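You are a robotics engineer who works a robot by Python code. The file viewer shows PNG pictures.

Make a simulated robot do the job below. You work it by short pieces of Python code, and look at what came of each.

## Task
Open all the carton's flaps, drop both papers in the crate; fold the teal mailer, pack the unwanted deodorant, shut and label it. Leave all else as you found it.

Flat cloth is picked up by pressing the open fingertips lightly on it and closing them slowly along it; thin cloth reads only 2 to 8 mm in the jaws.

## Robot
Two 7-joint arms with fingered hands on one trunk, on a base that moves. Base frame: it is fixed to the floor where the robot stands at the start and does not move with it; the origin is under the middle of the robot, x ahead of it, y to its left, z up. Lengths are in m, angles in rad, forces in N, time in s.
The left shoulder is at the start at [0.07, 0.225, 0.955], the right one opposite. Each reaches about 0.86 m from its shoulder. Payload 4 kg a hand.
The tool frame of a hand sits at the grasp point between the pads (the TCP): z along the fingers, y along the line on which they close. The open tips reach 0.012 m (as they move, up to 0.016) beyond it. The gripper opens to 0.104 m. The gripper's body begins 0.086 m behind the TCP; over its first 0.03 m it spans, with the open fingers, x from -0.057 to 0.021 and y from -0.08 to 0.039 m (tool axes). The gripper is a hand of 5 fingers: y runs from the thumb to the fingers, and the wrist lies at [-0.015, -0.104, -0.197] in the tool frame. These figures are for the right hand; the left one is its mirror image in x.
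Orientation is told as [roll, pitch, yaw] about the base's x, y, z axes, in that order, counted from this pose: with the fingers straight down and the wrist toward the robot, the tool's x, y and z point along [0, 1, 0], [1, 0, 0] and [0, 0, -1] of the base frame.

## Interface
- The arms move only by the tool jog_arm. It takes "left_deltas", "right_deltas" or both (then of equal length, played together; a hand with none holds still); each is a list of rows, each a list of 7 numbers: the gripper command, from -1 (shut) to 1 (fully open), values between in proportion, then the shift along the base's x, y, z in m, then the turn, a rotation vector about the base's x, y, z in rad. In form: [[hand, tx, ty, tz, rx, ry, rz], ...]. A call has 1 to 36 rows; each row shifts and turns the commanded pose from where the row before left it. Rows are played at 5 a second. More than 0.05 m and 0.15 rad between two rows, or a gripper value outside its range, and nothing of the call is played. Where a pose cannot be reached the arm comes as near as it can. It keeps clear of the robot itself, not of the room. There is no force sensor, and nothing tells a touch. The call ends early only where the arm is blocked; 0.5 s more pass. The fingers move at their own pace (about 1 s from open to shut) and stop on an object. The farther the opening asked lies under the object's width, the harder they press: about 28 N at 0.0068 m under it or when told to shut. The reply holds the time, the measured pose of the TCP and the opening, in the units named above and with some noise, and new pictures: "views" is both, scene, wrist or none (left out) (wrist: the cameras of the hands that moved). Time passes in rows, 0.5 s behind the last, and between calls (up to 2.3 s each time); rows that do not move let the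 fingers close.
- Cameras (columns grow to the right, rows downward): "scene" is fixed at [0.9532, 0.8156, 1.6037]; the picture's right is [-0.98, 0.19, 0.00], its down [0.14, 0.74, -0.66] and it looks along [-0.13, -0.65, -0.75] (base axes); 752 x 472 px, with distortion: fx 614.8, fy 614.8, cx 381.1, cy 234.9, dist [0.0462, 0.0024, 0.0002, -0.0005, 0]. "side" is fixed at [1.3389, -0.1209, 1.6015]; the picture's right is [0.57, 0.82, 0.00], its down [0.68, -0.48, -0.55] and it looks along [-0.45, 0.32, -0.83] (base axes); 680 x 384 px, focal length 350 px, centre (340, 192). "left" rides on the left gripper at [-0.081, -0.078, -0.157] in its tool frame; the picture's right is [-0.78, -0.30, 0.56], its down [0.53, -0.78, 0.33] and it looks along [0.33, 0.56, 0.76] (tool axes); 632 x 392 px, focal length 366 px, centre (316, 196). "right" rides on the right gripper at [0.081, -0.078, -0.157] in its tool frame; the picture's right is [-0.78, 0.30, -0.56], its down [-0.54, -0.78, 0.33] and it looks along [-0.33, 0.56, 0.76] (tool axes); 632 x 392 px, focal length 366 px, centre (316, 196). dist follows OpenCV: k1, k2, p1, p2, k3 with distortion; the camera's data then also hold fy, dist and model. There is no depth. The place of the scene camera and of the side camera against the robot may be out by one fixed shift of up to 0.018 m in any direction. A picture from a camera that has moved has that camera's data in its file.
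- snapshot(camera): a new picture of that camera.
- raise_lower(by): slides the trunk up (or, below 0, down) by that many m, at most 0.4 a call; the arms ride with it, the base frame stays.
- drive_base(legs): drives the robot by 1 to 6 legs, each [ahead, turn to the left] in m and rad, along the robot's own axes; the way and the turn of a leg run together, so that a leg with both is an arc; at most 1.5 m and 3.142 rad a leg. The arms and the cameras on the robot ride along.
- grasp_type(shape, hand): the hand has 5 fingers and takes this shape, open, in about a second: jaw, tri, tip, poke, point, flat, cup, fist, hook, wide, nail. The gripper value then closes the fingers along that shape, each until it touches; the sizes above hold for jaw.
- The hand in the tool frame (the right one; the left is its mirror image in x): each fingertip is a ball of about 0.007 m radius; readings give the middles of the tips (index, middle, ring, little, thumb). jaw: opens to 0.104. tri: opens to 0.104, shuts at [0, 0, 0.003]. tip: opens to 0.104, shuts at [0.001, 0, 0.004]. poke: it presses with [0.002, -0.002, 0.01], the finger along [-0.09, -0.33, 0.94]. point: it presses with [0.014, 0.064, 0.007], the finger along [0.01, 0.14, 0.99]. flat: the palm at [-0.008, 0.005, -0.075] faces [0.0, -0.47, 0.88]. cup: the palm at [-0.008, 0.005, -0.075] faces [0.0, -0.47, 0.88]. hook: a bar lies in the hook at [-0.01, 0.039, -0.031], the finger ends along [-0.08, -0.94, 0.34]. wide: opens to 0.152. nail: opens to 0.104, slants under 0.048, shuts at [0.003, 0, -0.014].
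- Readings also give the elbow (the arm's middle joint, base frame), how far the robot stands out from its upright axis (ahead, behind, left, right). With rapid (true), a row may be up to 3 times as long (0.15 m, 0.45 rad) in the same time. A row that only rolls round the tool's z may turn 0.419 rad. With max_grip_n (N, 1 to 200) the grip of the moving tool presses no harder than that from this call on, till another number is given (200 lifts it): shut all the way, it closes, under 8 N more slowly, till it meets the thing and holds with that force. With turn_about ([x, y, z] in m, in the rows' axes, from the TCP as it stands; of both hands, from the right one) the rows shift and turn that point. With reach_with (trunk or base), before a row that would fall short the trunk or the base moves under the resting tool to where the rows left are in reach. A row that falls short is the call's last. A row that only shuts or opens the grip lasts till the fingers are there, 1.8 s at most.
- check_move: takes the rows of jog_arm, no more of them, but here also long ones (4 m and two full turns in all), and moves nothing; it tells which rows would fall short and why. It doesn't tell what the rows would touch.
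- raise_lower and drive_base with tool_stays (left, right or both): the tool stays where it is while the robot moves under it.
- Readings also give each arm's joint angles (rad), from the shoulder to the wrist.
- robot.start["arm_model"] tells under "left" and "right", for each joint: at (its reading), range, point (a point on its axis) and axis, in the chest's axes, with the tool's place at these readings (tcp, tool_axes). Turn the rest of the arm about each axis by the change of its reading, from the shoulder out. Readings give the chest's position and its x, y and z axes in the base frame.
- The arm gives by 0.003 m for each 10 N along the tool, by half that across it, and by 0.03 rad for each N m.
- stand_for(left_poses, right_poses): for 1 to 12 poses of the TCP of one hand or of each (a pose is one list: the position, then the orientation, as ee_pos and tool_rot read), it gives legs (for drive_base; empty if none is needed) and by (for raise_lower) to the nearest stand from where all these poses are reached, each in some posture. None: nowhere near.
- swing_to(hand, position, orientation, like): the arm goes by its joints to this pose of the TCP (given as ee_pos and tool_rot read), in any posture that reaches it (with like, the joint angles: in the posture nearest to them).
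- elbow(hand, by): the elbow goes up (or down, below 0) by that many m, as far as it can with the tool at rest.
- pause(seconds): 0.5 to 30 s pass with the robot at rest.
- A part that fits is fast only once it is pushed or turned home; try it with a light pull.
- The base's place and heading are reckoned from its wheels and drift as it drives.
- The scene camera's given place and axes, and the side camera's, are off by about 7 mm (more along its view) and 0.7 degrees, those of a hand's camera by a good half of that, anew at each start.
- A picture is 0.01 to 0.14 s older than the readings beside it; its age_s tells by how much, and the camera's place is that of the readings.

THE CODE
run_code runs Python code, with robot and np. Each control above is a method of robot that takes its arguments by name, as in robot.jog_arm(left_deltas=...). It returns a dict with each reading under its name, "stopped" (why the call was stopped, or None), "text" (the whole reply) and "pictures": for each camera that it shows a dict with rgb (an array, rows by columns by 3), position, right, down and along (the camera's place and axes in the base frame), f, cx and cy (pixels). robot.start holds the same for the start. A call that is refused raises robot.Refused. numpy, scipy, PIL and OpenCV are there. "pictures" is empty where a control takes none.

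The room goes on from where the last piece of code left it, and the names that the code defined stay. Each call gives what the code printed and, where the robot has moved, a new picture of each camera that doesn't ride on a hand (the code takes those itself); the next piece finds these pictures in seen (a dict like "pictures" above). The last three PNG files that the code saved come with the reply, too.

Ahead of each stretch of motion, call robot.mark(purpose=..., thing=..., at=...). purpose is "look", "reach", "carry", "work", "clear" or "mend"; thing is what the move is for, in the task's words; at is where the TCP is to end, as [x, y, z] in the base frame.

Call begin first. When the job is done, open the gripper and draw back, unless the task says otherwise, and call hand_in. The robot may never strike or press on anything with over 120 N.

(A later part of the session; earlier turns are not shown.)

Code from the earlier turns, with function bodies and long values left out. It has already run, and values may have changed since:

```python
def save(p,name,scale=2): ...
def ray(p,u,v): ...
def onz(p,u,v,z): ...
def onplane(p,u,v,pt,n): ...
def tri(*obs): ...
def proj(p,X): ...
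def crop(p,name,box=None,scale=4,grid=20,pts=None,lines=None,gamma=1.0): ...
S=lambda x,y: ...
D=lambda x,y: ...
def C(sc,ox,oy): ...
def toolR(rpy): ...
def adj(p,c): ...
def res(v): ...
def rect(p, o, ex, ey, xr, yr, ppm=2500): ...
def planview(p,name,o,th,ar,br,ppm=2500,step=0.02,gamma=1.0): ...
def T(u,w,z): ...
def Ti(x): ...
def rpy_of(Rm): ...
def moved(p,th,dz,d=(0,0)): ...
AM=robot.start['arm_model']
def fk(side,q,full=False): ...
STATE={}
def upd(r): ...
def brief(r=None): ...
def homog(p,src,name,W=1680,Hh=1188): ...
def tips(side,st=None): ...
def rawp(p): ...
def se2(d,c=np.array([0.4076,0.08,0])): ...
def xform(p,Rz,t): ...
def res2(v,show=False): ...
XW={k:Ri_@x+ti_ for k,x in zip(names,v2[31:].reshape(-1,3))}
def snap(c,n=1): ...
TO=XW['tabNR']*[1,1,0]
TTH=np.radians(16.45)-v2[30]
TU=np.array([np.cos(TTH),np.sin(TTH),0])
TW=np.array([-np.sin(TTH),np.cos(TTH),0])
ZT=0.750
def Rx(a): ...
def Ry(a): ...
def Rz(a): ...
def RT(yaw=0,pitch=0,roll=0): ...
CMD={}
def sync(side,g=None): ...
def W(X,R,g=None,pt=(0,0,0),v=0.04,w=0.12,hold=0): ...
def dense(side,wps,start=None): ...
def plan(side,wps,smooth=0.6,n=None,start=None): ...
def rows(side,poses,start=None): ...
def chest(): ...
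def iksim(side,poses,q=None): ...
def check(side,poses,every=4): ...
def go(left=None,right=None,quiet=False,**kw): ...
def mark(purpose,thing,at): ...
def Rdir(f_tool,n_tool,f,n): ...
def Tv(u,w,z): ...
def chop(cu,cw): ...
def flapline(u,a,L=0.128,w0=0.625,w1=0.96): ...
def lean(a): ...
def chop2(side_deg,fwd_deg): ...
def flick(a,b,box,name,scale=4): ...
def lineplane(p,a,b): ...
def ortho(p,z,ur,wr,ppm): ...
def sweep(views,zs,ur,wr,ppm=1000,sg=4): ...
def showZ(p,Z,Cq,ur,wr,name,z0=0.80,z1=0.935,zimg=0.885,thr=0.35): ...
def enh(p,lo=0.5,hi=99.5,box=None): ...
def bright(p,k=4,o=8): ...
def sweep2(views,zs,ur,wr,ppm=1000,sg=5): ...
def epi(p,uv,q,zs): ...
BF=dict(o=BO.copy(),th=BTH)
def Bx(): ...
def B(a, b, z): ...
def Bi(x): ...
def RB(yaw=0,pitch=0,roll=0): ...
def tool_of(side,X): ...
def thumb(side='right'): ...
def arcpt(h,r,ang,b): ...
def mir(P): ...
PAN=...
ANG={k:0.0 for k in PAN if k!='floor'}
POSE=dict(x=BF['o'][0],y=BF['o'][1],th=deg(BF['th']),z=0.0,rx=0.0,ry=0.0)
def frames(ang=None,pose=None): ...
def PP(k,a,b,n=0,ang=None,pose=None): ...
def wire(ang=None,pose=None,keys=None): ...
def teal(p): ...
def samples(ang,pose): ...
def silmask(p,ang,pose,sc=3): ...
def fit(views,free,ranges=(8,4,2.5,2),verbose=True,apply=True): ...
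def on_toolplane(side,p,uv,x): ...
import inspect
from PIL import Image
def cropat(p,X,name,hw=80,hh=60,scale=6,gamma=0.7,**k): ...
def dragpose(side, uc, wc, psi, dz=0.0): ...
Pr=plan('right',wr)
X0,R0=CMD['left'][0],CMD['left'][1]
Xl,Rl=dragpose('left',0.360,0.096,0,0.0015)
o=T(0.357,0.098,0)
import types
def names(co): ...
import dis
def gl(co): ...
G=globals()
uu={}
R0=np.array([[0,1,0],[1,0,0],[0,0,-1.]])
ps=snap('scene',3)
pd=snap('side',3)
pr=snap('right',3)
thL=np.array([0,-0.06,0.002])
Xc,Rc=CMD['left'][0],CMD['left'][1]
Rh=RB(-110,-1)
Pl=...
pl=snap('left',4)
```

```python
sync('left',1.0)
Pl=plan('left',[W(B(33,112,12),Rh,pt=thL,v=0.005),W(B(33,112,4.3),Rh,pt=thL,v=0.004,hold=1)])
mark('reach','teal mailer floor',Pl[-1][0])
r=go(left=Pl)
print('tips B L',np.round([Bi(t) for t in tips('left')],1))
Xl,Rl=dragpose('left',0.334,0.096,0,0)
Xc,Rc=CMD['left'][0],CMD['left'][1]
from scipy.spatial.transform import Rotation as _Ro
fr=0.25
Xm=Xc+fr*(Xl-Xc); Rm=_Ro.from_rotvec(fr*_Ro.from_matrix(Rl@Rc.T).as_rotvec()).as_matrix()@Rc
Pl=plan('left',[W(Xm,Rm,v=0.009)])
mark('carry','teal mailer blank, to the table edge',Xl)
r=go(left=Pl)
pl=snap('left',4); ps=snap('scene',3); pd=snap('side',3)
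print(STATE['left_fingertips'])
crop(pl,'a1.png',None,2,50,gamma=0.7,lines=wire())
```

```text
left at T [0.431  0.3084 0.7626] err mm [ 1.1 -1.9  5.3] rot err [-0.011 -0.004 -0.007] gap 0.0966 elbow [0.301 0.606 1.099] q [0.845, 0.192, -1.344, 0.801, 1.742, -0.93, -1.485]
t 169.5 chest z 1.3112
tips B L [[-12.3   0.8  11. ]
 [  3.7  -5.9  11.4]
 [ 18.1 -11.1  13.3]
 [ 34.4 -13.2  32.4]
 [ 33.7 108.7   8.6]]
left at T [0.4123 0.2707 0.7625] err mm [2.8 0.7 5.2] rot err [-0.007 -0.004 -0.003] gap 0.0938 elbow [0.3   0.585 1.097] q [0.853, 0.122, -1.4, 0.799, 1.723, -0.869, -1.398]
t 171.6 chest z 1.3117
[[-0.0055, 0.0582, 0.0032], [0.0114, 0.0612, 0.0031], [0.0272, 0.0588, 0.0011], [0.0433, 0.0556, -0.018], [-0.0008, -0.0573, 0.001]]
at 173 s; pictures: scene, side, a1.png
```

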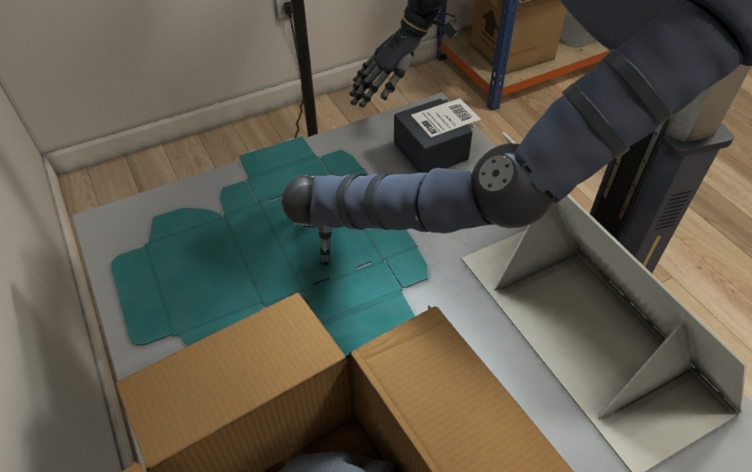

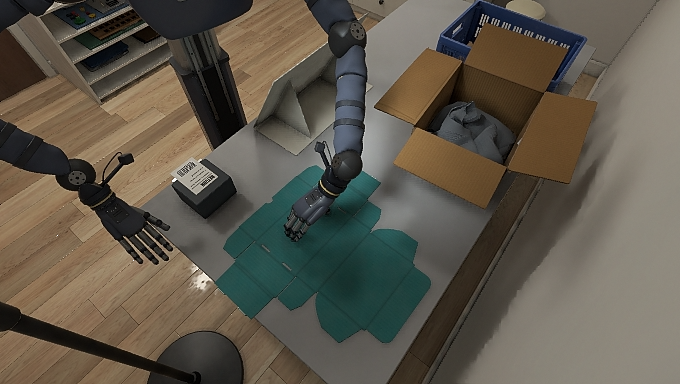

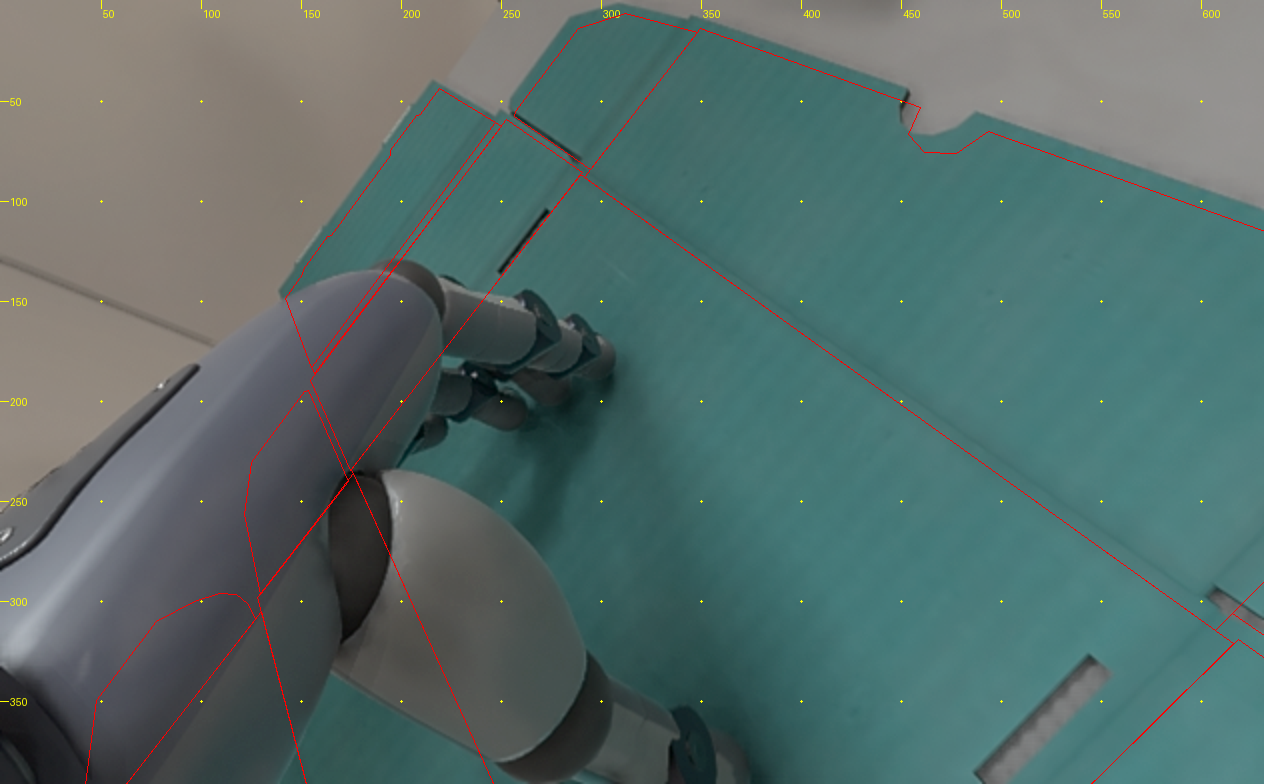

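```python
fit([ps,pd],['x','y','th'])
SH={'jawopen':np.array([[0.006,0.059,0.003],[-0.011,0.059,0.004],[-0.028,0.06,0],[-0.043,0.057,-0.019],[0,-0.06,0.002]]),
    'jawshut':np.array([[0.006,0.007,0.004],[-0.011,0.007,0.004],[-0.027,0.008,0],[-0.042,0.01,-0.012],[0,-0.008,0.003]]),
    'flat':np.array([[0.0119,0.0955,-0.0258],[-0.0108,0.1065,-0.0195],[-0.0332,0.0972,-0.0237],[-0.055,0.0761,-0.0363],[0.0403,0.0562,-0.0468]])}
def jawtips(g): 
    f=(g+1)/2; return SH['jawopen']*f+SH['jawshut']*(1-f)
MCP=np.array([[0.009,0.021,-0.066],[-0.011,0.025,-0.063],[-0.029,0.021,-0.065],[-0.046,0.014,-0.069]])
FLEN=np.array([[0.041,0.044],[0.045,0.048],[0.042,0.045],[0.035,0.037]])
def seg(a,b,r0,r1=None,n=None):
    r1=r0 if r1 is None else r1
    n=n or max(2,int(np.linalg.norm(b-a)/max(0.006,0.7*min(r0,r1)))+1)
    t=np.linspace(0,1,n)[:,None]
    return np.c_[a+(b-a)*t,r0+(r1-r0)*t]
def two(a,b,l1,l2,side):
    d=b-a; L=np.linalg.norm(d); e=d/L
    if L>=l1+l2: return a+e*L*l1/(l1+l2)
    x=(L*L+l1*l1-l2*l2)/(2*L); h=np.sqrt(max(l1*l1-x*x,0))
    n=side-e*(side@e); n/=np.linalg.norm(n)
    return a+e*x+n*h
def handsph(side,tp):
    # tp: right-hand tips (5x3); returns spheres (x,y,z,r) in tool frame and labels
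    S=[];L=[]
    def add(s,l): S.append(s); L.extend([l]*len(s))
    for i,nm in enumerate(['index','middle','ring','little']):
        e=tp[i]-MCP[i]; dors=np.array([0,e[2],-e[1]])
        p=two(MCP[i],tp[i],FLEN[i,0],FLEN[i,1],dors)
        add(seg(MCP[i],p,0.010,0.009),nm+'P'); add(seg(p,tp[i],0.009,0.007),nm)
        add(seg(np.array([-0.015+0.6*(MCP[i,0]+0.018),-0.035,-0.108]),MCP[i]+[0,-0.003,-0.003],0.018,0.012),'palm')
    tb=np.array([0.006,-0.03,-0.098])
    p=two(tb,tp[4],0.045,0.064,np.array([0.3,-1,0.]))
    add(seg(tb,p,0.018,0.014),'thumbP'); add(seg(p,tp[4],0.011,0.0075),'thumb')
    add(seg(np.array([-0.015,-0.045,-0.115]),np.array([-0.015,-0.104,-0.197]),0.03,0.04),'wrist')
    add(np.array([[0.083,-0.082,-0.163,0.02]]),'cam'); add(seg(np.array([0.083,-0.082,-0.163]),np.array([0.01,-0.075,-0.155]),0.007),'cam')
    S=np.concatenate(S)
    if side=='left': S[:,0]*=-1
    return S,np.array(L)
def handW(side,X,R,tp):
    S,L=handsph(side,tp); return np.c_[X+S[:,:3]@R.T,S[:,3]],L
def curhand(side):
    tp=np.array(STATE[side+'_fingertips'],float)
    if side=='left': tp[:,0]*=-1
    return handW(side,np.array(STATE[side+'_ee_pos']),toolR(STATE[side+'_tool_rot']),tp)
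from PIL import ImageDraw
def drawsph(p,S,name,box,scale=4,gamma=0.7,lines=None):
    crop(p,name,box,scale,50,gamma=gamma,lines=lines)
    I=Image.open(name).convert('RGB'); D=ImageDraw.Draw(I)
    uv=proj(p,S[:,:3]); dep=(S[:,:3]-np.array(p['position']))@np.array(p['along'])
    for (a,b),d,r_ in zip(uv,dep,S[:,3]):
        q=p['f']*r_/d*scale; x=(a-box[0]+0.5)*scale; y=(b-box[1]+0.5)*scale
        D.ellipse([x-q,y-q,x+q,y+q],outline=(255,255,0))
    I.save(name)
SL,_=curhand('left'); SR,_=curhand('right')
drawsph(pd,np.r_[SL,SR],'a1.png',(40,110,400,290),4)
drawsph(ps,np.r_[SL,SR],'a2.png',(250,0,480,290),4)
pr=snap('right',3)
drawsph(pr,SL,'a3.png',(0,0,632,392),2)
```

```text
n {'F': 47, 'FL': 35, 'FR': 36, 'KR': 36, 'R1': 1, 'L3': 36, 'R3': 80, 'lid': 8, 'DL': 37, 'DR': 60, 'tuck': 86, 'KL': 18} med res 0.24
{'x': 0.9152, 'y': 0.0597, 'th': 14.9} centre T [0.4137 0.251  0.    ]
at 175 s; pictures: a1.png, a2.png, a3.png
```

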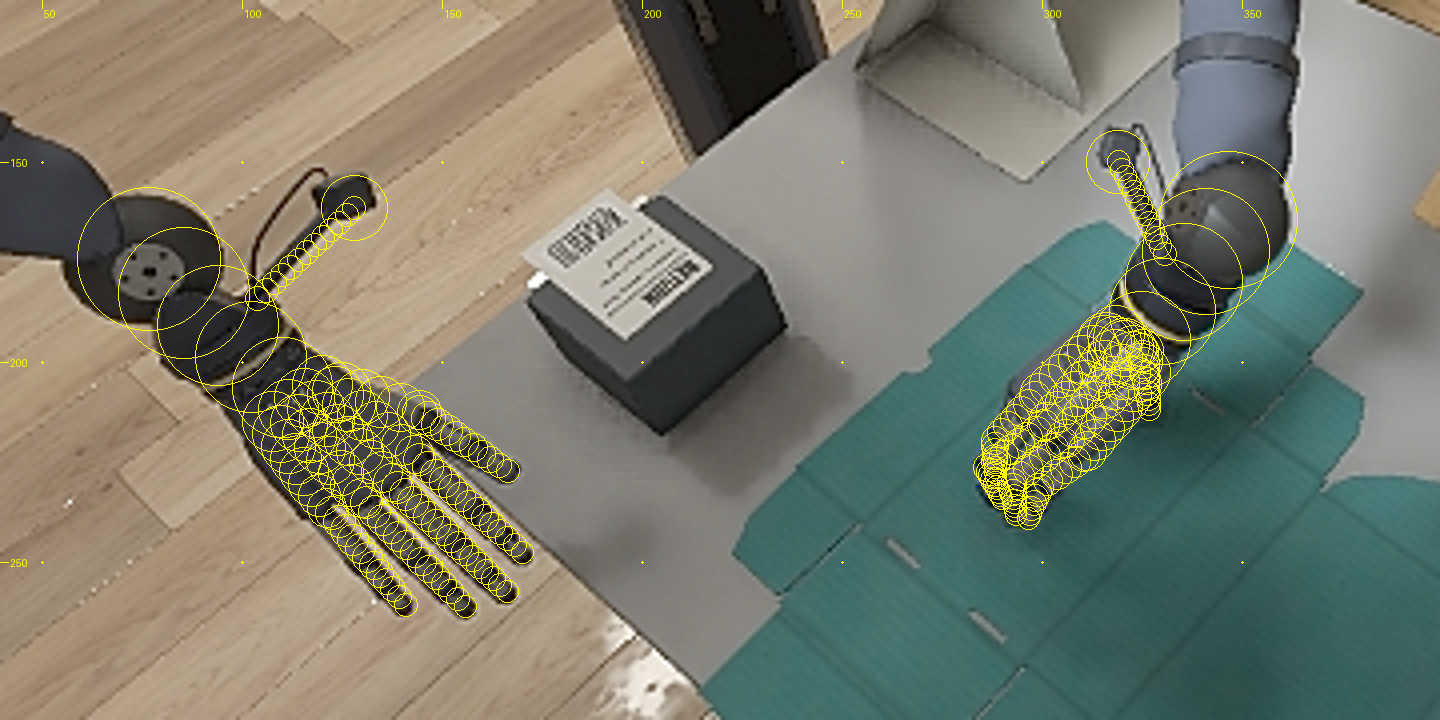

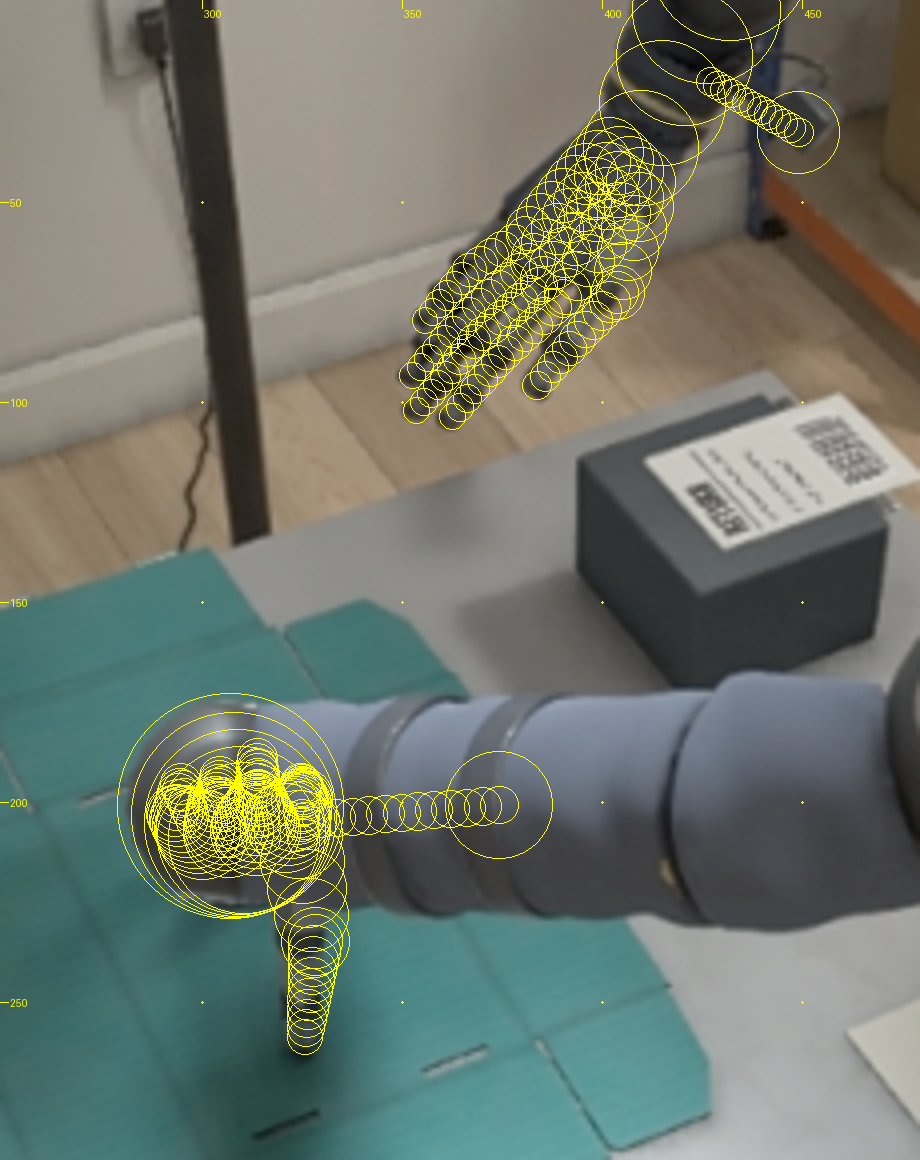

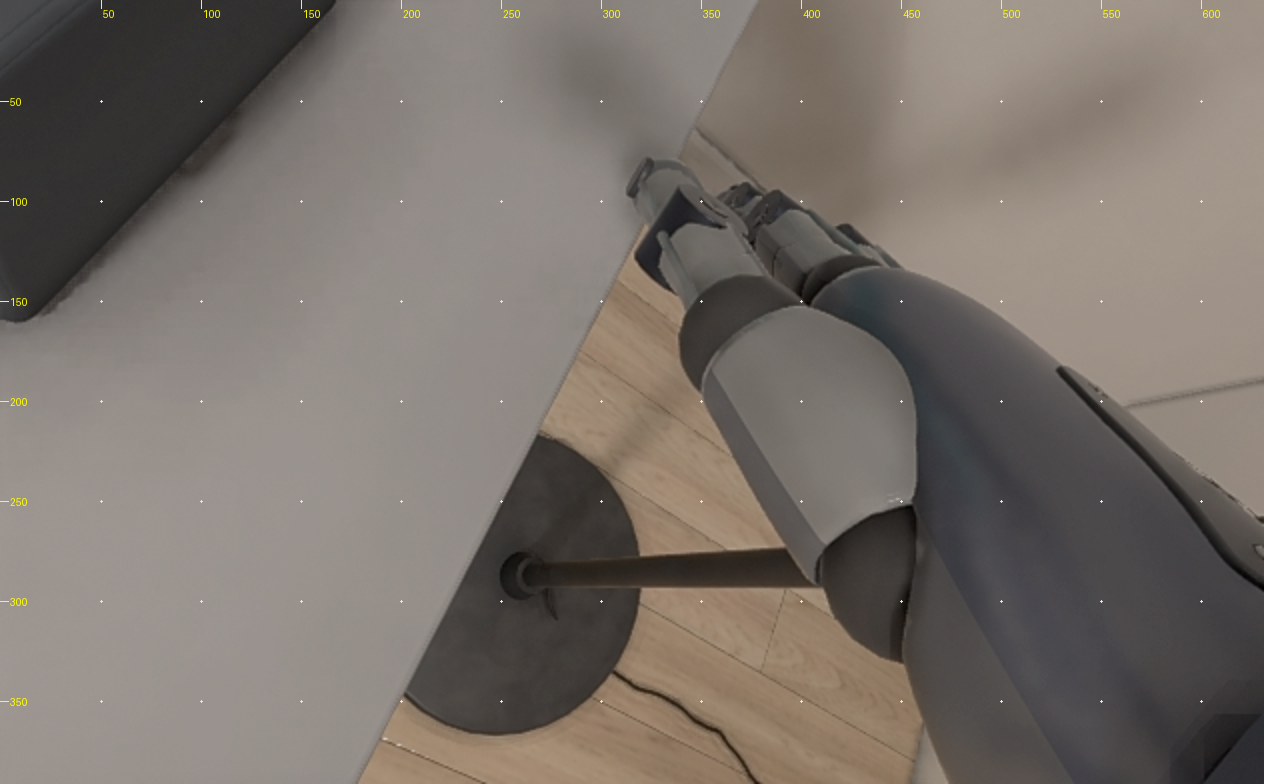

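```python
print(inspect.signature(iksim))
sync_save=[x.copy() if hasattr(x,'copy') else x for x in CMD['left']]
tP=plan('left',[W(CMD['left'][0]+[0,0,0.02],CMD['left'][1],v=0.02)])
out=iksim('left',tP); print(type(out),len(out)); print(out[0])
print(tP[0])
F_=frames(); print(type(F_)); print(F_['F'])
print(PP('F',-142,0,0),PP('F',-142,0,5))
print([k for k in XW.keys()] if isinstance(XW,dict) else type(XW))
print(AM.keys(), AM['right'].keys() if isinstance(AM['right'],dict) else '')
print(AM['right'])
```

```text
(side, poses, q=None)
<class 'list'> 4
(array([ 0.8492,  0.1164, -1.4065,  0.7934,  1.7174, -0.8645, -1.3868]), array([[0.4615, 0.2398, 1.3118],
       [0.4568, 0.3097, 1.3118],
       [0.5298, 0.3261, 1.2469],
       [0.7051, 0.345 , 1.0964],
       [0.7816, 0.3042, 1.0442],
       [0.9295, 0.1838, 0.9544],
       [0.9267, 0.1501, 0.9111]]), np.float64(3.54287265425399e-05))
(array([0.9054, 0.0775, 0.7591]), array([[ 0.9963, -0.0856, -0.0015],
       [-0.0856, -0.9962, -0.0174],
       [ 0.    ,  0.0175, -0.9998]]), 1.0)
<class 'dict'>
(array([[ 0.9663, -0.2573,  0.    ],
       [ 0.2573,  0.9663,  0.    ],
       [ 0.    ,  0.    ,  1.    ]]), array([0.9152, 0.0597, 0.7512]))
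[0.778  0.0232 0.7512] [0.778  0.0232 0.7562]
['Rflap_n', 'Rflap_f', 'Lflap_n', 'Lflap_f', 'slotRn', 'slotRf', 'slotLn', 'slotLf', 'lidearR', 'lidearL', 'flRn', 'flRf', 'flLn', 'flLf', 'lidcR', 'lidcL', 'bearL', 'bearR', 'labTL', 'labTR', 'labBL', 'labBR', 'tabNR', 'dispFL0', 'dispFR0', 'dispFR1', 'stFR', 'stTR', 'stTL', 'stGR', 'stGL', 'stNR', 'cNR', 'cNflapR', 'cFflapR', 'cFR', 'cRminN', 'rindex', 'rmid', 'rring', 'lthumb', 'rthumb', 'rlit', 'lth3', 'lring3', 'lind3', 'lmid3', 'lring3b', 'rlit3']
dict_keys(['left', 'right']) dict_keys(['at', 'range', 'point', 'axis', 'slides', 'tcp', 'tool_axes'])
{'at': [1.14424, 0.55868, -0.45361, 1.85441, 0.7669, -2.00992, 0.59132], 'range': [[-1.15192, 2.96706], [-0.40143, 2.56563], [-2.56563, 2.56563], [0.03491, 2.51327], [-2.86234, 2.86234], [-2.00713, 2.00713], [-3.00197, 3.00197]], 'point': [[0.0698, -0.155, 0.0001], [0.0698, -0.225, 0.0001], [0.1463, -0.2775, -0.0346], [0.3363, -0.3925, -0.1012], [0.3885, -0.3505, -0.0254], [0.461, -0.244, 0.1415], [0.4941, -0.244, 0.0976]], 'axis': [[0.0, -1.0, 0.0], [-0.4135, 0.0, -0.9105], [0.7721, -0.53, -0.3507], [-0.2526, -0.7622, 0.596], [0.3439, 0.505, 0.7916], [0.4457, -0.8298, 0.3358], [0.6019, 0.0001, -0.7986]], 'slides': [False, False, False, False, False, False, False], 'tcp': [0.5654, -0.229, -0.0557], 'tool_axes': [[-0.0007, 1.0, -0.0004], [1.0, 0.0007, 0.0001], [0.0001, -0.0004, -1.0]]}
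at 175 s; pictures: none, as the robot has not moved
```

```python
for k in ['stFR','stTR','stTL','stGR','stGL','stNR','dispFL0','dispFR0','dispFR1']: print(k,np.round(Ti(XW[k]),3))
def TiN(P):
    P=np.asarray(P); d=P-TO
    return np.c_[d@TU,d@TW,P[:,2]]
def dbox(Q,lo,hi):
    lo=np.array(lo);hi=np.array(hi); c=(lo+hi)/2; h=(hi-lo)/2
    d=np.abs(Q-c)-h
    return np.linalg.norm(np.maximum(d,0),axis=1)+np.minimum(d.max(1),0)
def dpoly2(Q,poly):
    poly=np.array(poly,float); n=len(poly); dm=np.full(len(Q),1e9); ins=np.zeros(len(Q),bool)
    for i in range(n):
        a=poly[i]; b=poly[(i+1)%n]; e=b-a
        t=np.clip(((Q-a)@e)/(e@e+1e-15),0,1); dm=np.minimum(dm,np.linalg.norm(Q-a-t[:,None]*e,axis=1))
        c=((a[1]>Q[:,1])!=(b[1]>Q[:,1]))&(Q[:,0]<(b[0]-a[0])*(Q[:,1]-a[1])/(b[1]-a[1]+1e-15)+a[0]); ins^=c
    return np.where(ins,-dm,dm)
def dquad(Q,V):
    V=np.array(V,float); e1=V[1]-V[0]; e1/=np.linalg.norm(e1); n=np.cross(e1,V[-1]-V[0]); n/=np.linalg.norm(n); e2=np.cross(n,e1)
    q=Q-V[0]; d2=np.maximum(dpoly2(np.c_[q@e1,q@e2],np.c_[(V-V[0])@e1,(V-V[0])@e2]),0)
    return np.hypot(d2,q@n)
def dprism(Q2,poly,s,lo,hi):
    d2=dpoly2(Q2,poly); ds=np.maximum(lo-s,s-hi)
    return np.hypot(np.maximum(d2,0),np.maximum(ds,0))+np.minimum(np.maximum(d2,ds),0)
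CART=[(0.514,0.602),(0.763,0.618),(0.738,0.943),(0.494,0.928)]
def envd(P):
    Q=TiN(P); D={}
    D['table']=dbox(Q,(0,0,0.72),(0.8,1.6,0.75))
    D['disp']=np.minimum(dbox(Q,(0.06,0.10,0.75),(0.18,0.22,0.826)),dbox(Q,(0.037,0.122,0.82),(0.152,0.198,0.828)))
    D['guide']=dprism(Q[:,[0,2]],[(0.03,0.75),(0.175,1.017),(0.183,1.015),(0.185,0.756),(0.222,0.756),(0.222,0.75)],Q[:,1],0.427,0.85)
    D['lamp']=np.hypot(Q[:,0]-0.22,Q[:,1]+0.275)-0.015
    d=np.full(len(Q),9.)
    for i in range(4):
        a,b=CART[i],CART[(i+1)%4]; d=np.minimum(d,dquad(Q,[(*a,0.75),(*b,0.75),(*b,0.927),(*a,0.927)]))
    D['carton']=d
    D['cflapR']=dquad(Q,[(0.514,0.602,0.927),(0.763,0.618,0.927),(0.772,0.493,0.90),(0.523,0.475,0.90)])
    D['cflapN']=dquad(Q,[(0.514,0.602,0.927),(0.494,0.928,0.927),(0.367,0.92,0.92),(0.385,0.592,0.92)])
    D['cflapL']=dquad(Q,[(0.494,0.928,0.927),(0.738,0.943,0.927),(0.731,1.056,0.98),(0.487,1.04,0.98)])
    D['wall']=0.935-Q[:,0]
    return D
def pand(P,ang=None,pose=None,keys=None):
    Fr=frames(ang,pose); D={}
    for k in (keys or PAN):
        V=np.array([PP(k,a,b,0,ang,pose) for a,b in PAN[k][3]]) if False else None
        Rk,ok=Fr[k]; q=(P-ok)@Rk
        d2=np.maximum(dpoly2(q[:,:2]*1000,PAN[k][3]),0)/1000
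        D[k]=np.hypot(d2,np.maximum(np.abs(q[:,2])-0.0012,0))
    return D
print(np.round(pand(np.array([PP('lid',200,0,10,{**ANG,'K':60,'lid':20})]),{**ANG,'K':60,'lid':20})['lid'],4))
def armsph(J):
    return np.r_[seg(J[1],J[3],0.062,0.06),seg(J[3],J[5],0.055,0.04)]
def clr(side,poses,shape='jaw',every=2,angs=None,posef=None,other=None,thr=0.03,pan=True,q=None,ik=True):
    out=iksim(side,poses,q) if ik else None
    for i in sorted(set(list(range(0,len(poses),every))+[len(poses)-1])):
        X,R,g=poses[i]
        tp=jawtips(g) if isinstance(shape,str) and shape=='jaw' else (SH[shape] if isinstance(shape,str) else (shape(g) if callable(shape) else shape))
        S,L=handW(side,X,R,tp)
        if ik:
            A=armsph(out[i][1]); S=np.r_[S,A]; L=np.r_[L,['arm']*len(A)]
        D=envd(S[:,:3])
        if pan: D.update(pand(S[:,:3],angs[i] if isinstance(angs,list) else angs,posef[i] if isinstance(posef,list) else posef))
        if other is not None:
            O=other[min(i,len(other)-1)] if isinstance(other,list) else other
            D['other']=(np.linalg.norm(S[:,None,:3]-O[None,:,:3],axis=2)-O[None,:,3]).min(1)
        s=[]
        for k,d in D.items():
            d=d-S[:,3]; j=d.argmin()
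            if d[j]<(thr if k not in PAN and k!='table' else min(thr,0.008)): s.append('%s/%s %.0f'%(k,L[j],d[j]*1000))
        print(i,np.round(Ti(X),3),('q '+str(np.round(out[i][0],2))+(' IKERR %.3f'%out[i][2] if out[i][2]>0.002 else '')) if ik else '','|',', '.join(s))
def bodysph(side):
    S,_=curhand(side); J=iksim(side,[(np.array(STATE[side+'_ee_pos']),toolR(STATE[side+'_tool_rot']),1)])[0][1]
    return np.r_[S,armsph(J)]
# pushing pose
def pose2(side,p1,t1,p2,t2,lean):
    # tool points t1,t2 onto world points p1 (exact), toward p2; lean about that line (deg)
    e=(p2-p1)/np.linalg.norm(p2-p1); et=(t2-t1)/np.linalg.norm(t2-t1)
    zt=np.array([0,0,1.]); zt-=et*(zt@et); zt/=np.linalg.norm(zt)
    zw=np.array([0,0,-1.]); zw-=e*(zw@e); zw/=np.linalg.norm(zw)
    zw=_Ro.from_rotvec(e*np.radians(lean)).apply(zw)
    R=np.c_[e,zw,np.cross(e,zw)]@np.c_[et,zt,np.cross(et,zt)].T
    return p1-R@t1,R
thL=np.array([0,-0.059,0.0023]); ixL=np.array([-0.0055,0.0582,0.0032])
Xp,Rp=pose2('left',B(80.5,188.5,6.8),thL,B(196,163.5,6.8),ixL,18)
print(np.round([Bi(Xp+Rp@(t*[-1,1,1])) for t in SH['jawopen']],1))
off=B(5,6,0)-B(0,0,0)
Xc,Rc=CMD['left'][0],CMD['left'][1]
Pl=plan('left',[W(Xc+[0,0,0.022],Rc,v=0.015),W(Xp+off+[0,0,0.016],Rp,v=0.03,w=0.14),W(Xp+off+[0,0,0.007],Rp,v=0.006)])
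print(len(Pl)); clr('left',Pl,every=2)
```

```text
stFR [0.222 0.427 0.752]
stTR [0.181 0.426 1.015]
stTL [0.176 0.846 1.011]
stGR [0.21  0.51  0.753]
stGL [0.211 0.762 0.753]
stNR [0.031 0.425 0.753]
dispFL0 [0.177 0.218 0.752]
dispFR0 [0.178 0.103 0.751]
dispFR1 [0.178 0.102 0.822]
[0.0088]
[[195.9 163.    6.9]
 [198.6 179.3  11.1]
 [201.9 193.9  20.2]
 [199.9 202.7  42.8]
 [ 79.5 188.6   7.1]]
19
0 [0.409 0.271 0.759] q [ 0.85  0.12 -1.41  0.79  1.72 -0.86 -1.39] | table/thumb -1, floor/thumb -4
2 [0.413 0.275 0.777] q [ 0.87  0.18 -1.43  0.92  1.68 -0.83 -1.25] | 
4 [0.435 0.297 0.779] q [ 0.89  0.29 -1.5   1.08  1.51 -0.66 -0.88] | 
6 [0.458 0.321 0.778] q [ 0.9   0.36 -1.56  1.18  1.17 -0.55 -0.36] | 
8 [0.481 0.345 0.778] q [ 0.84  0.4  -1.47  1.25  0.75 -0.61  0.11] | 
10 [0.504 0.369 0.777] q [ 0.77  0.4  -1.36  1.26  0.45 -0.73  0.44] | 
12 [0.527 0.393 0.777] q [ 0.72  0.37 -1.28  1.23  0.23 -0.87  0.68] | 
14 [0.55  0.416 0.777] q [ 0.71  0.31 -1.22  1.14  0.09 -1.01  0.89] | 
16 [0.563 0.43  0.772] q [ 0.71  0.26 -1.19  1.05  0.02 -1.06  1.  ] | cflapR/palm 26
18 [0.563 0.43  0.767] q [ 0.71  0.25 -1.19  1.03  0.02 -1.05  1.  ] | table/thumb 7, cflapR/palm 27, DL/index 7
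at 175 s; pictures: none, as the robot has not moved
```

```python
mark('mend','teal mailer blank, left edges',Pl[-1][0])
r=go(left=Pl)
pl=snap('left',4); pd=snap('side',3)
tp=tips('left'); print('tips B L',np.round([Bi(t) for t in tp],1)); print(STATE['left_fingertips'])
dn=lambda X,z=0.0024: np.array([X[0],X[1],ZT+z])
crop(pl,'a1.png',None,2,50,gamma=0.7,lines=wire(),pts=[tp[0],dn(tp[0]),tp[4],dn(tp[4])])
crop(pd,'a2.png',(300,120,460,280),6,20,lines=wire(),gamma=0.7,pts=[tp[0],dn(tp[0]),tp[4],dn(tp[4])])
```

```text
left at T [0.5635 0.4303 0.7666] err mm [ 0.6  0.3 -0.7] rot err [-0.006  0.005 -0.003] gap 0.0977 elbow [0.275 0.639 1.072] q [0.707, 0.262, -1.19, 1.044, 0.03, -1.047, 0.995]
t 179.0 chest z 1.3099
tips B L [[200.7 169.6  12.8]
 [204.  184.9  16.9]
 [206.4 199.6  24.7]
 [204.6 209.6  47.8]
 [ 86.  194.1  13.4]]
[[-0.0055, 0.0582, 0.0032], [0.0106, 0.0588, 0.004], [0.0272, 0.0588, 0.0011], [0.0433, 0.0556, -0.018], [-0.0007, -0.059, 0.0021]]
at 180 s; pictures: scene, side, a1.png, a2.png
```

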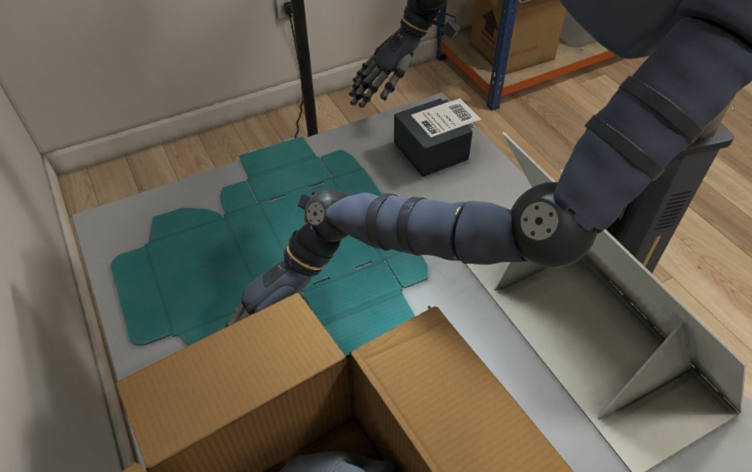

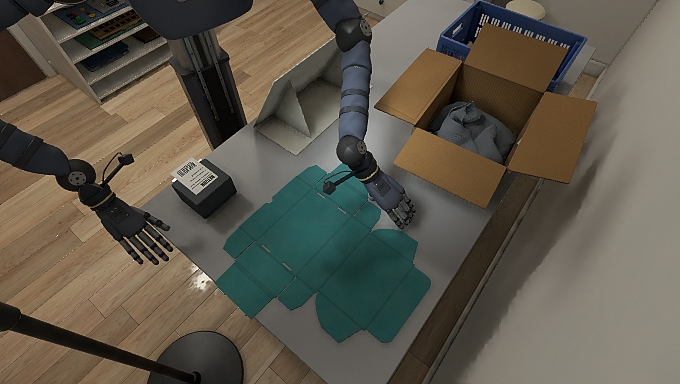

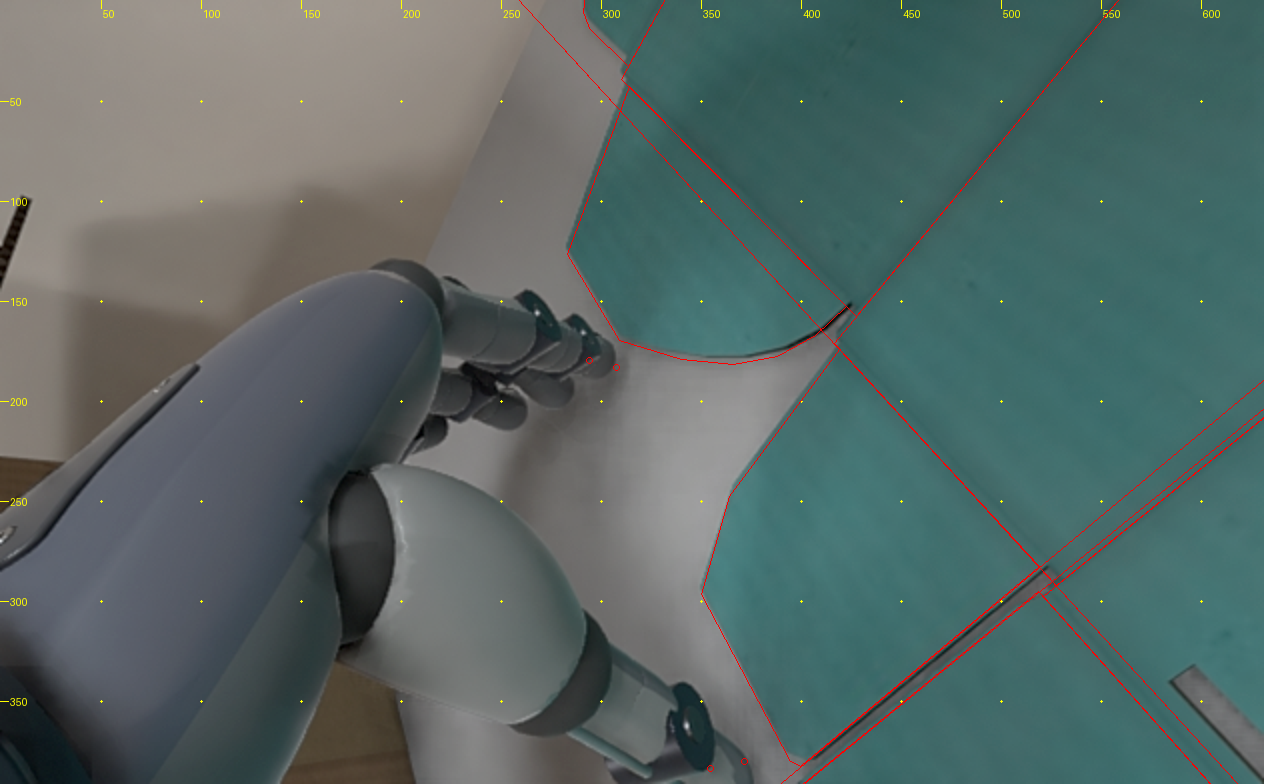

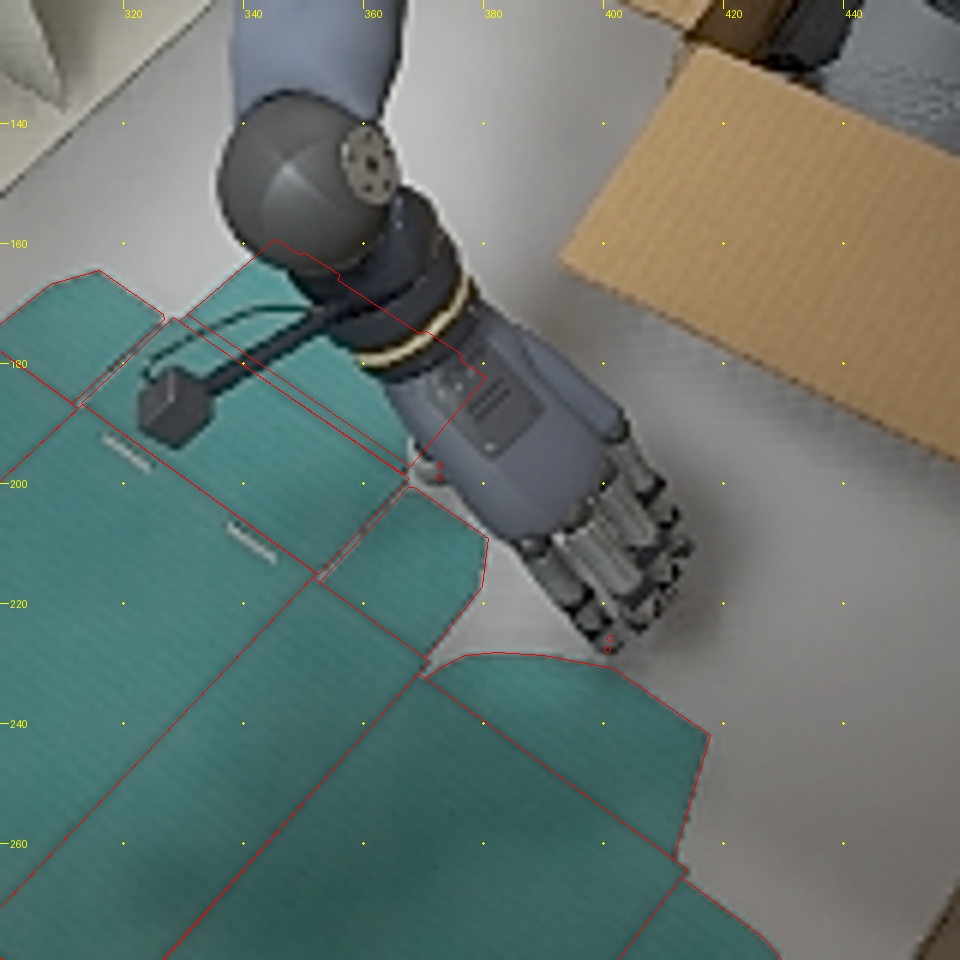

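```python
sync('left',1.0)
def movedpose(X,R,uc,wc,psi,f=1.0):
    dth=(TTH+np.radians(psi)-BF['th'])*f
    Q=_Ro.from_rotvec([0,0,dth]).as_matrix(); o_=BF['o']+f*(T(uc,wc,ZT)-BF['o'])
    return o_+Q@(X-BF['o']),Q@R
Xp2=Xp+[0,0,0.0005]
Xh,Rh2=movedpose(Xp2,Rp,0.348,0.097,0,0.5)
Pl=plan('left',[W(Xp2+off*0.9,Rp,v=0.004),W(Xp2,Rp,v=0.005),W(Xh,Rh2,v=0.011)],smooth=0.4)
print(len(Pl)); clr('left',Pl,every=4,pan=False)
mark('carry','teal mailer blank, to the table edge',movedpose(Xp2,Rp,0.348,0.097,0)[0])
r=go(left=Pl)
pl=snap('left',4); ps=snap('scene',3); pd=snap('side',3)
o_=BF['o']+0.5*(T(0.348,0.097,ZT)-BF['o']); POSE.update(x=o_[0],y=o_[1],th=(POSE['th']+np.degrees(TTH))/2)
fit([ps,pd],['x','y','th'],ranges=(10,5,3,2))
print('tips B L',np.round([Bi(t) for t in tips('left')],1))
crop(pl,'a1.png',None,2,50,gamma=0.7,lines=wire())
```

```text
13
0 [0.563 0.43  0.766] q [ 0.71  0.26 -1.19  1.04  0.03 -1.05  1.  ] | table/index 5, cflapR/palm 28
4 [0.553 0.415 0.761] q [ 0.7   0.22 -1.2   1.03 -0.01 -1.07  1.03] | table/thumb 0
8 [0.536 0.378 0.761] q [ 0.7   0.14 -1.22  0.99 -0.04 -1.12  1.07] | table/thumb 0
12 [0.522 0.35  0.761] q [ 0.7   0.07 -1.23  0.95 -0.06 -1.15  1.09] | table/thumb 0
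left at T [0.522  0.3496 0.761 ] err mm [-0.1  0.   0.2] rot err [ 0.003  0.003 -0.002] gap 0.0967 elbow [0.263 0.575 1.062] q [0.702, 0.059, -1.232, 0.932, -0.059, -1.14, 1.093]
t 183.0 chest z 1.3104
n {'F': 44, 'FL': 36, 'FR': 36, 'KL': 25, 'KR': 36, 'R1': 1, 'L3': 40, 'R3': 78, 'lid': 8, 'DL': 48, 'DR': 60, 'tuck': 86, 'L1': 1} med res 0.25
{'x': 0.8995, 'y': -0.0229, 'th': 14.3} centre T [0.375  0.1764 0.    ]
tips B L [[196.8 166.4   7.4]
 [199.6 181.7  11.6]
 [201.7 196.5  19.5]
 [199.4 206.2  42.7]
 [ 79.9 188.8   9.6]]
at 184 s; pictures: scene, side, a1.png
```

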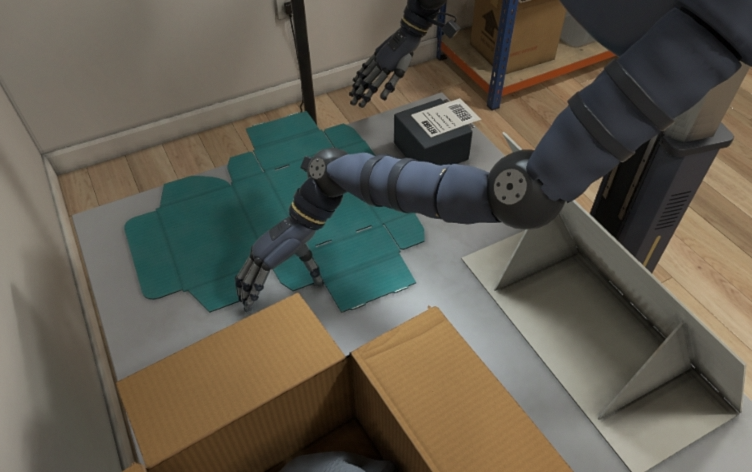

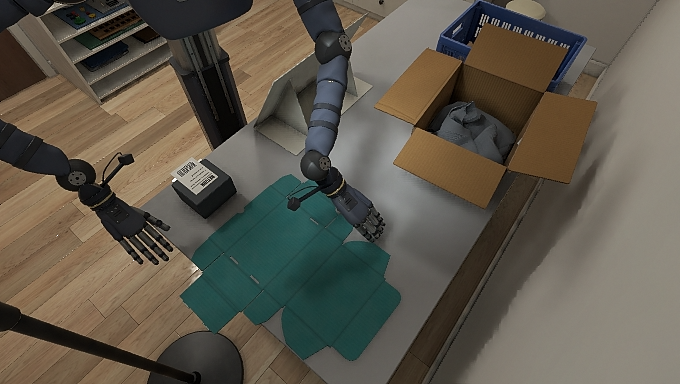

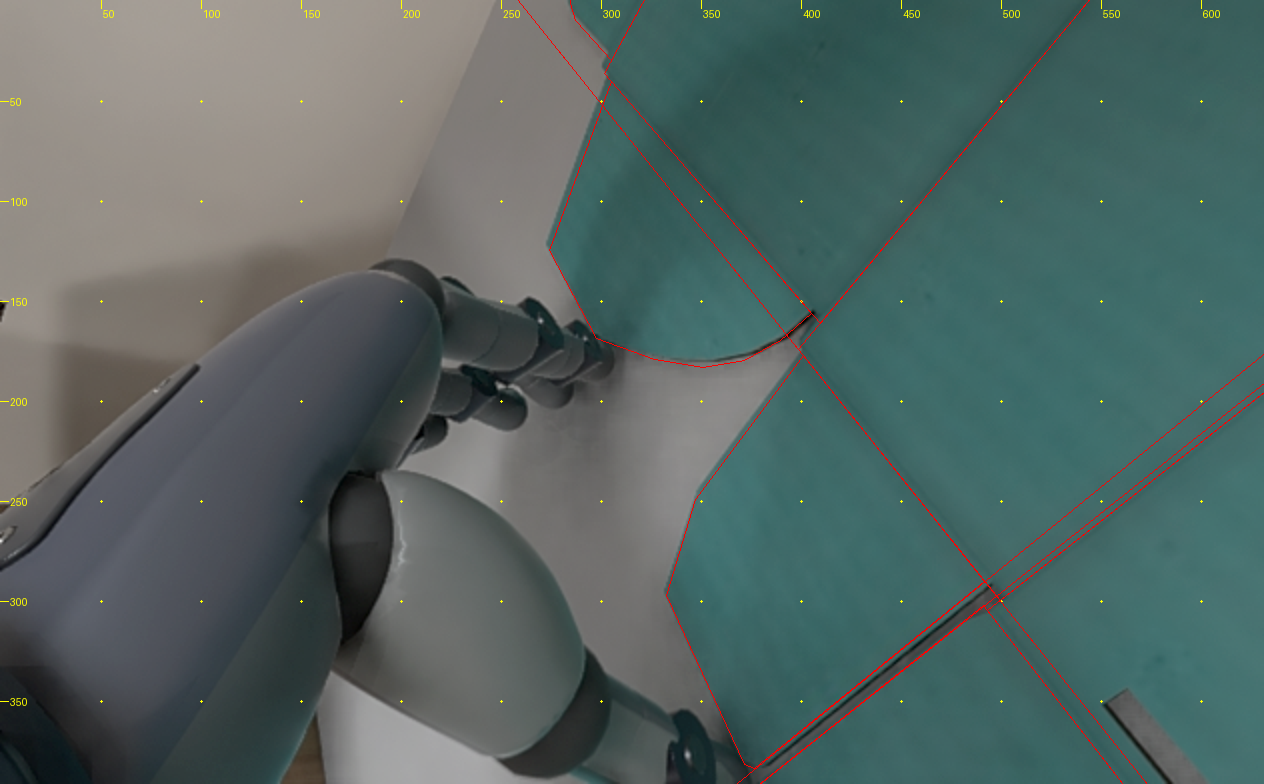

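```python
Xc,Rc=CMD['left'][0],CMD['left'][1]
UC,WC=0.345,0.094
Xe,Re=movedpose(Xc,Rc,UC,WC,0,1.0)
BF0=dict(BF); POSE0=dict(POSE)
def setpose(uc,wc,psi):
    o_=T(uc,wc,ZT); POSE.update(x=o_[0],y=o_[1],th=np.degrees(TTH)+psi); BF['o']=o_.copy(); BF['th']=TTH+np.radians(psi)
setpose(UC,WC,0)
Pl1=plan('left',[W(Xe,Re,v=0.011)])
gH=0.05; RH=RB(-90,-1)
Pl2=plan('left',[W(Xe+B(3,4,16)-B(0,0,0),Re,v=0.012),W(B(-8,50,26),RH,g=gH,v=0.03,w=0.14),W(B(-8,50,20),RH,v=0.006)],start=Pl1[-1])
print(len(Pl1),len(Pl2)); clr('left',Pl1+Pl2,every=3,thr=0.06)
sync('right',1.0)
ixF=SH['flat'][0]
for rl in (25,-25):
    Rr=RB(0,0,rl); print(rl,np.round([Bi(B(-170,-109,-18)+Rr@(t-ixF)) for t in SH['flat']],1))
```

```text
11 16
0 [0.522 0.349 0.761] q [ 0.7   0.06 -1.23  0.94 -0.06 -1.15  1.1 ] | table/thumb 0, guide/arm 31
3 [0.51  0.325 0.761] q [ 0.7  -0.   -1.24  0.89 -0.08 -1.17  1.13] | table/thumb 0, guide/arm 27
6 [0.497 0.298 0.761] q [ 0.71 -0.09 -1.25  0.81 -0.1  -1.18  1.16] | table/thumb 0, guide/arm 23
9 [0.485 0.274 0.761] q [ 0.71 -0.17 -1.25  0.72 -0.11 -1.19  1.19] | table/thumb 0, guide/arm 21, KL/thumb 1, L1/thumb 2, L2/thumb 4, L3/thumb 4, DL/index 2
12 [0.486 0.275 0.769] q [ 0.72 -0.15 -1.25  0.77 -0.11 -1.21  1.17] | guide/arm 23, KL/thumb 8, DL/index 8
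15 [0.457 0.25  0.777] q [ 0.68 -0.04 -1.29  1.02 -0.02 -1.13  0.97] | guide/arm 18
18 [0.415 0.213 0.776] q [ 0.69  0.02 -1.35  1.13  0.19 -0.93  0.67] | guide/arm 23
21 [0.374 0.177 0.776] q [ 0.76  0.02 -1.45  1.11  0.57 -0.7   0.25] | guide/arm 42
24 [0.338 0.145 0.774] q [ 0.83 -0.05 -1.56  0.96  1.12 -0.58 -0.34] | guide/arm 58
26 [0.337 0.144 0.77 ] q [ 0.82 -0.07 -1.55  0.94  1.16 -0.57 -0.39] | guide/arm 56, floor/thumb 7
25 [[-170.  -109.   -18. ]
 [-159.  -126.9  -33.3]
 [-168.3 -149.   -39. ]
 [-189.4 -174.1  -36.8]
 [-209.3  -92.1   13. ]]
-25 [[-170.  -109.   -18. ]
 [-159.  -132.2  -14.1]
 [-168.3 -150.8   -0.8]
 [-189.4 -165.2   19.8]
 [-209.3  -74.4  -11. ]]
at 184 s; pictures: none, as the robot has not moved
```

```python
RF0=RB(0,0,25)
Prr=plan('right',[W(B(-176,-112,2),RF0,pt=ixF,v=0.012,w=0.06)])
clr('right',Prr,'flat',every=3,thr=0.04)
mark('carry','teal mailer blank, to the table edge',Xe)
r=go(left=Pl1)
mark('reach','teal mailer floor',Pl2[-1][0])
r=go(left=Pl2,right=Prr)
pl=snap('left',4); ps=snap('scene',3); pd=snap('side',3); pr=snap('right',4)
fit([ps,pd],['x','y','th'],ranges=(10,5,3,2))
print('tips B L',np.round([Bi(t) for t in tips('left')],1));print('tips B R',np.round([Bi(t) for t in tips('right')],1))
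tl=[np.array([T(0.05,0,ZT),T(0.8,0,ZT)])]
crop(pr,'a1.png',None,2,50,gamma=0.7,lines=wire()+tl)
crop(pd,'a2.png',(100,130,400,384),4,50,lines=wire()+tl,gamma=0.7)
crop(ps,'a3.png',(130,20,530,300),3,50,lines=wire()+tl)
```

```text
0 [ 0.092 -0.026  0.762] q [-0.24  1.38 -0.92  1.87 -0.27 -0.34  1.5 ] | 
3 [ 0.086 -0.024  0.749] q [-0.46  1.32 -0.68  1.76 -0.54 -0.12  1.77] | FR/middle 6
6 [ 0.079 -0.021  0.735] q [-0.65  1.13 -0.36  1.59 -0.63  0.2   1.78] | 
9 [ 0.074 -0.018  0.724] q [-0.62  1.01 -0.28  1.44 -0.59  0.45  1.71] | 
10 [ 0.074 -0.018  0.724] q [-0.62  1.   -0.28  1.43 -0.59  0.46  1.71] | 
left at T [0.4845 0.2716 0.7617] err mm [ 0.1 -1.5  0.9] rot err [-0.001  0.001 -0.005] gap 0.0932 elbow [0.257 0.499 1.088] q [0.801, -0.164, -1.477, 0.709, 0.084, -1.18, 1.283]
t 186.7 chest z 1.31
left at T [0.3367 0.1425 0.7694] err mm [ 0.1 -1.5 -0.6] rot err [-0.003 -0.006 -0.001] gap 0.0538 elbow [0.278 0.522 1.096] q [0.857, -0.073, -1.625, 0.925, 1.204, -0.529, -0.372]
right at T [ 0.0733 -0.0168  0.7251] err mm [-0.5  1.   1.5] rot err [-0.003  0.    -0.002] gap 0.0002 elbow [-0.205 -0.062  1.149] q [-0.632, 0.981, -0.239, 1.429, -0.665, 0.466, 1.756]
t 190.8 chest z 1.31
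n {'F': 41, 'FL': 26, 'FR': 31, 'KL': 36, 'KR': 36, 'L3': 71, 'R3': 79, 'lid': 9, 'DL': 60, 'DR': 57, 'tuck': 84} med res 0.28
{'x': 0.9022, 'y': -0.1125, 'th': 17.9} centre T [0.3518 0.0897 0.    ]
tips B L [[-20.5  19.4  16.2]
 [ -3.2  19.1  16.2]
 [ 12.4  17.6  18.8]
 [ 28.9  14.9  31.6]
 [-12.8  88.3  15.5]]
tips B R [[-185.  -103.1    3.4]
 [-174.5 -121.3  -11.9]
 [-184.3 -143.2  -17.5]
 [-205.9 -167.8  -15.2]
 [-223.9  -85.3   34.5]]
at 191 s; pictures: scene, side, a1.png, a2.png, a3.png
```

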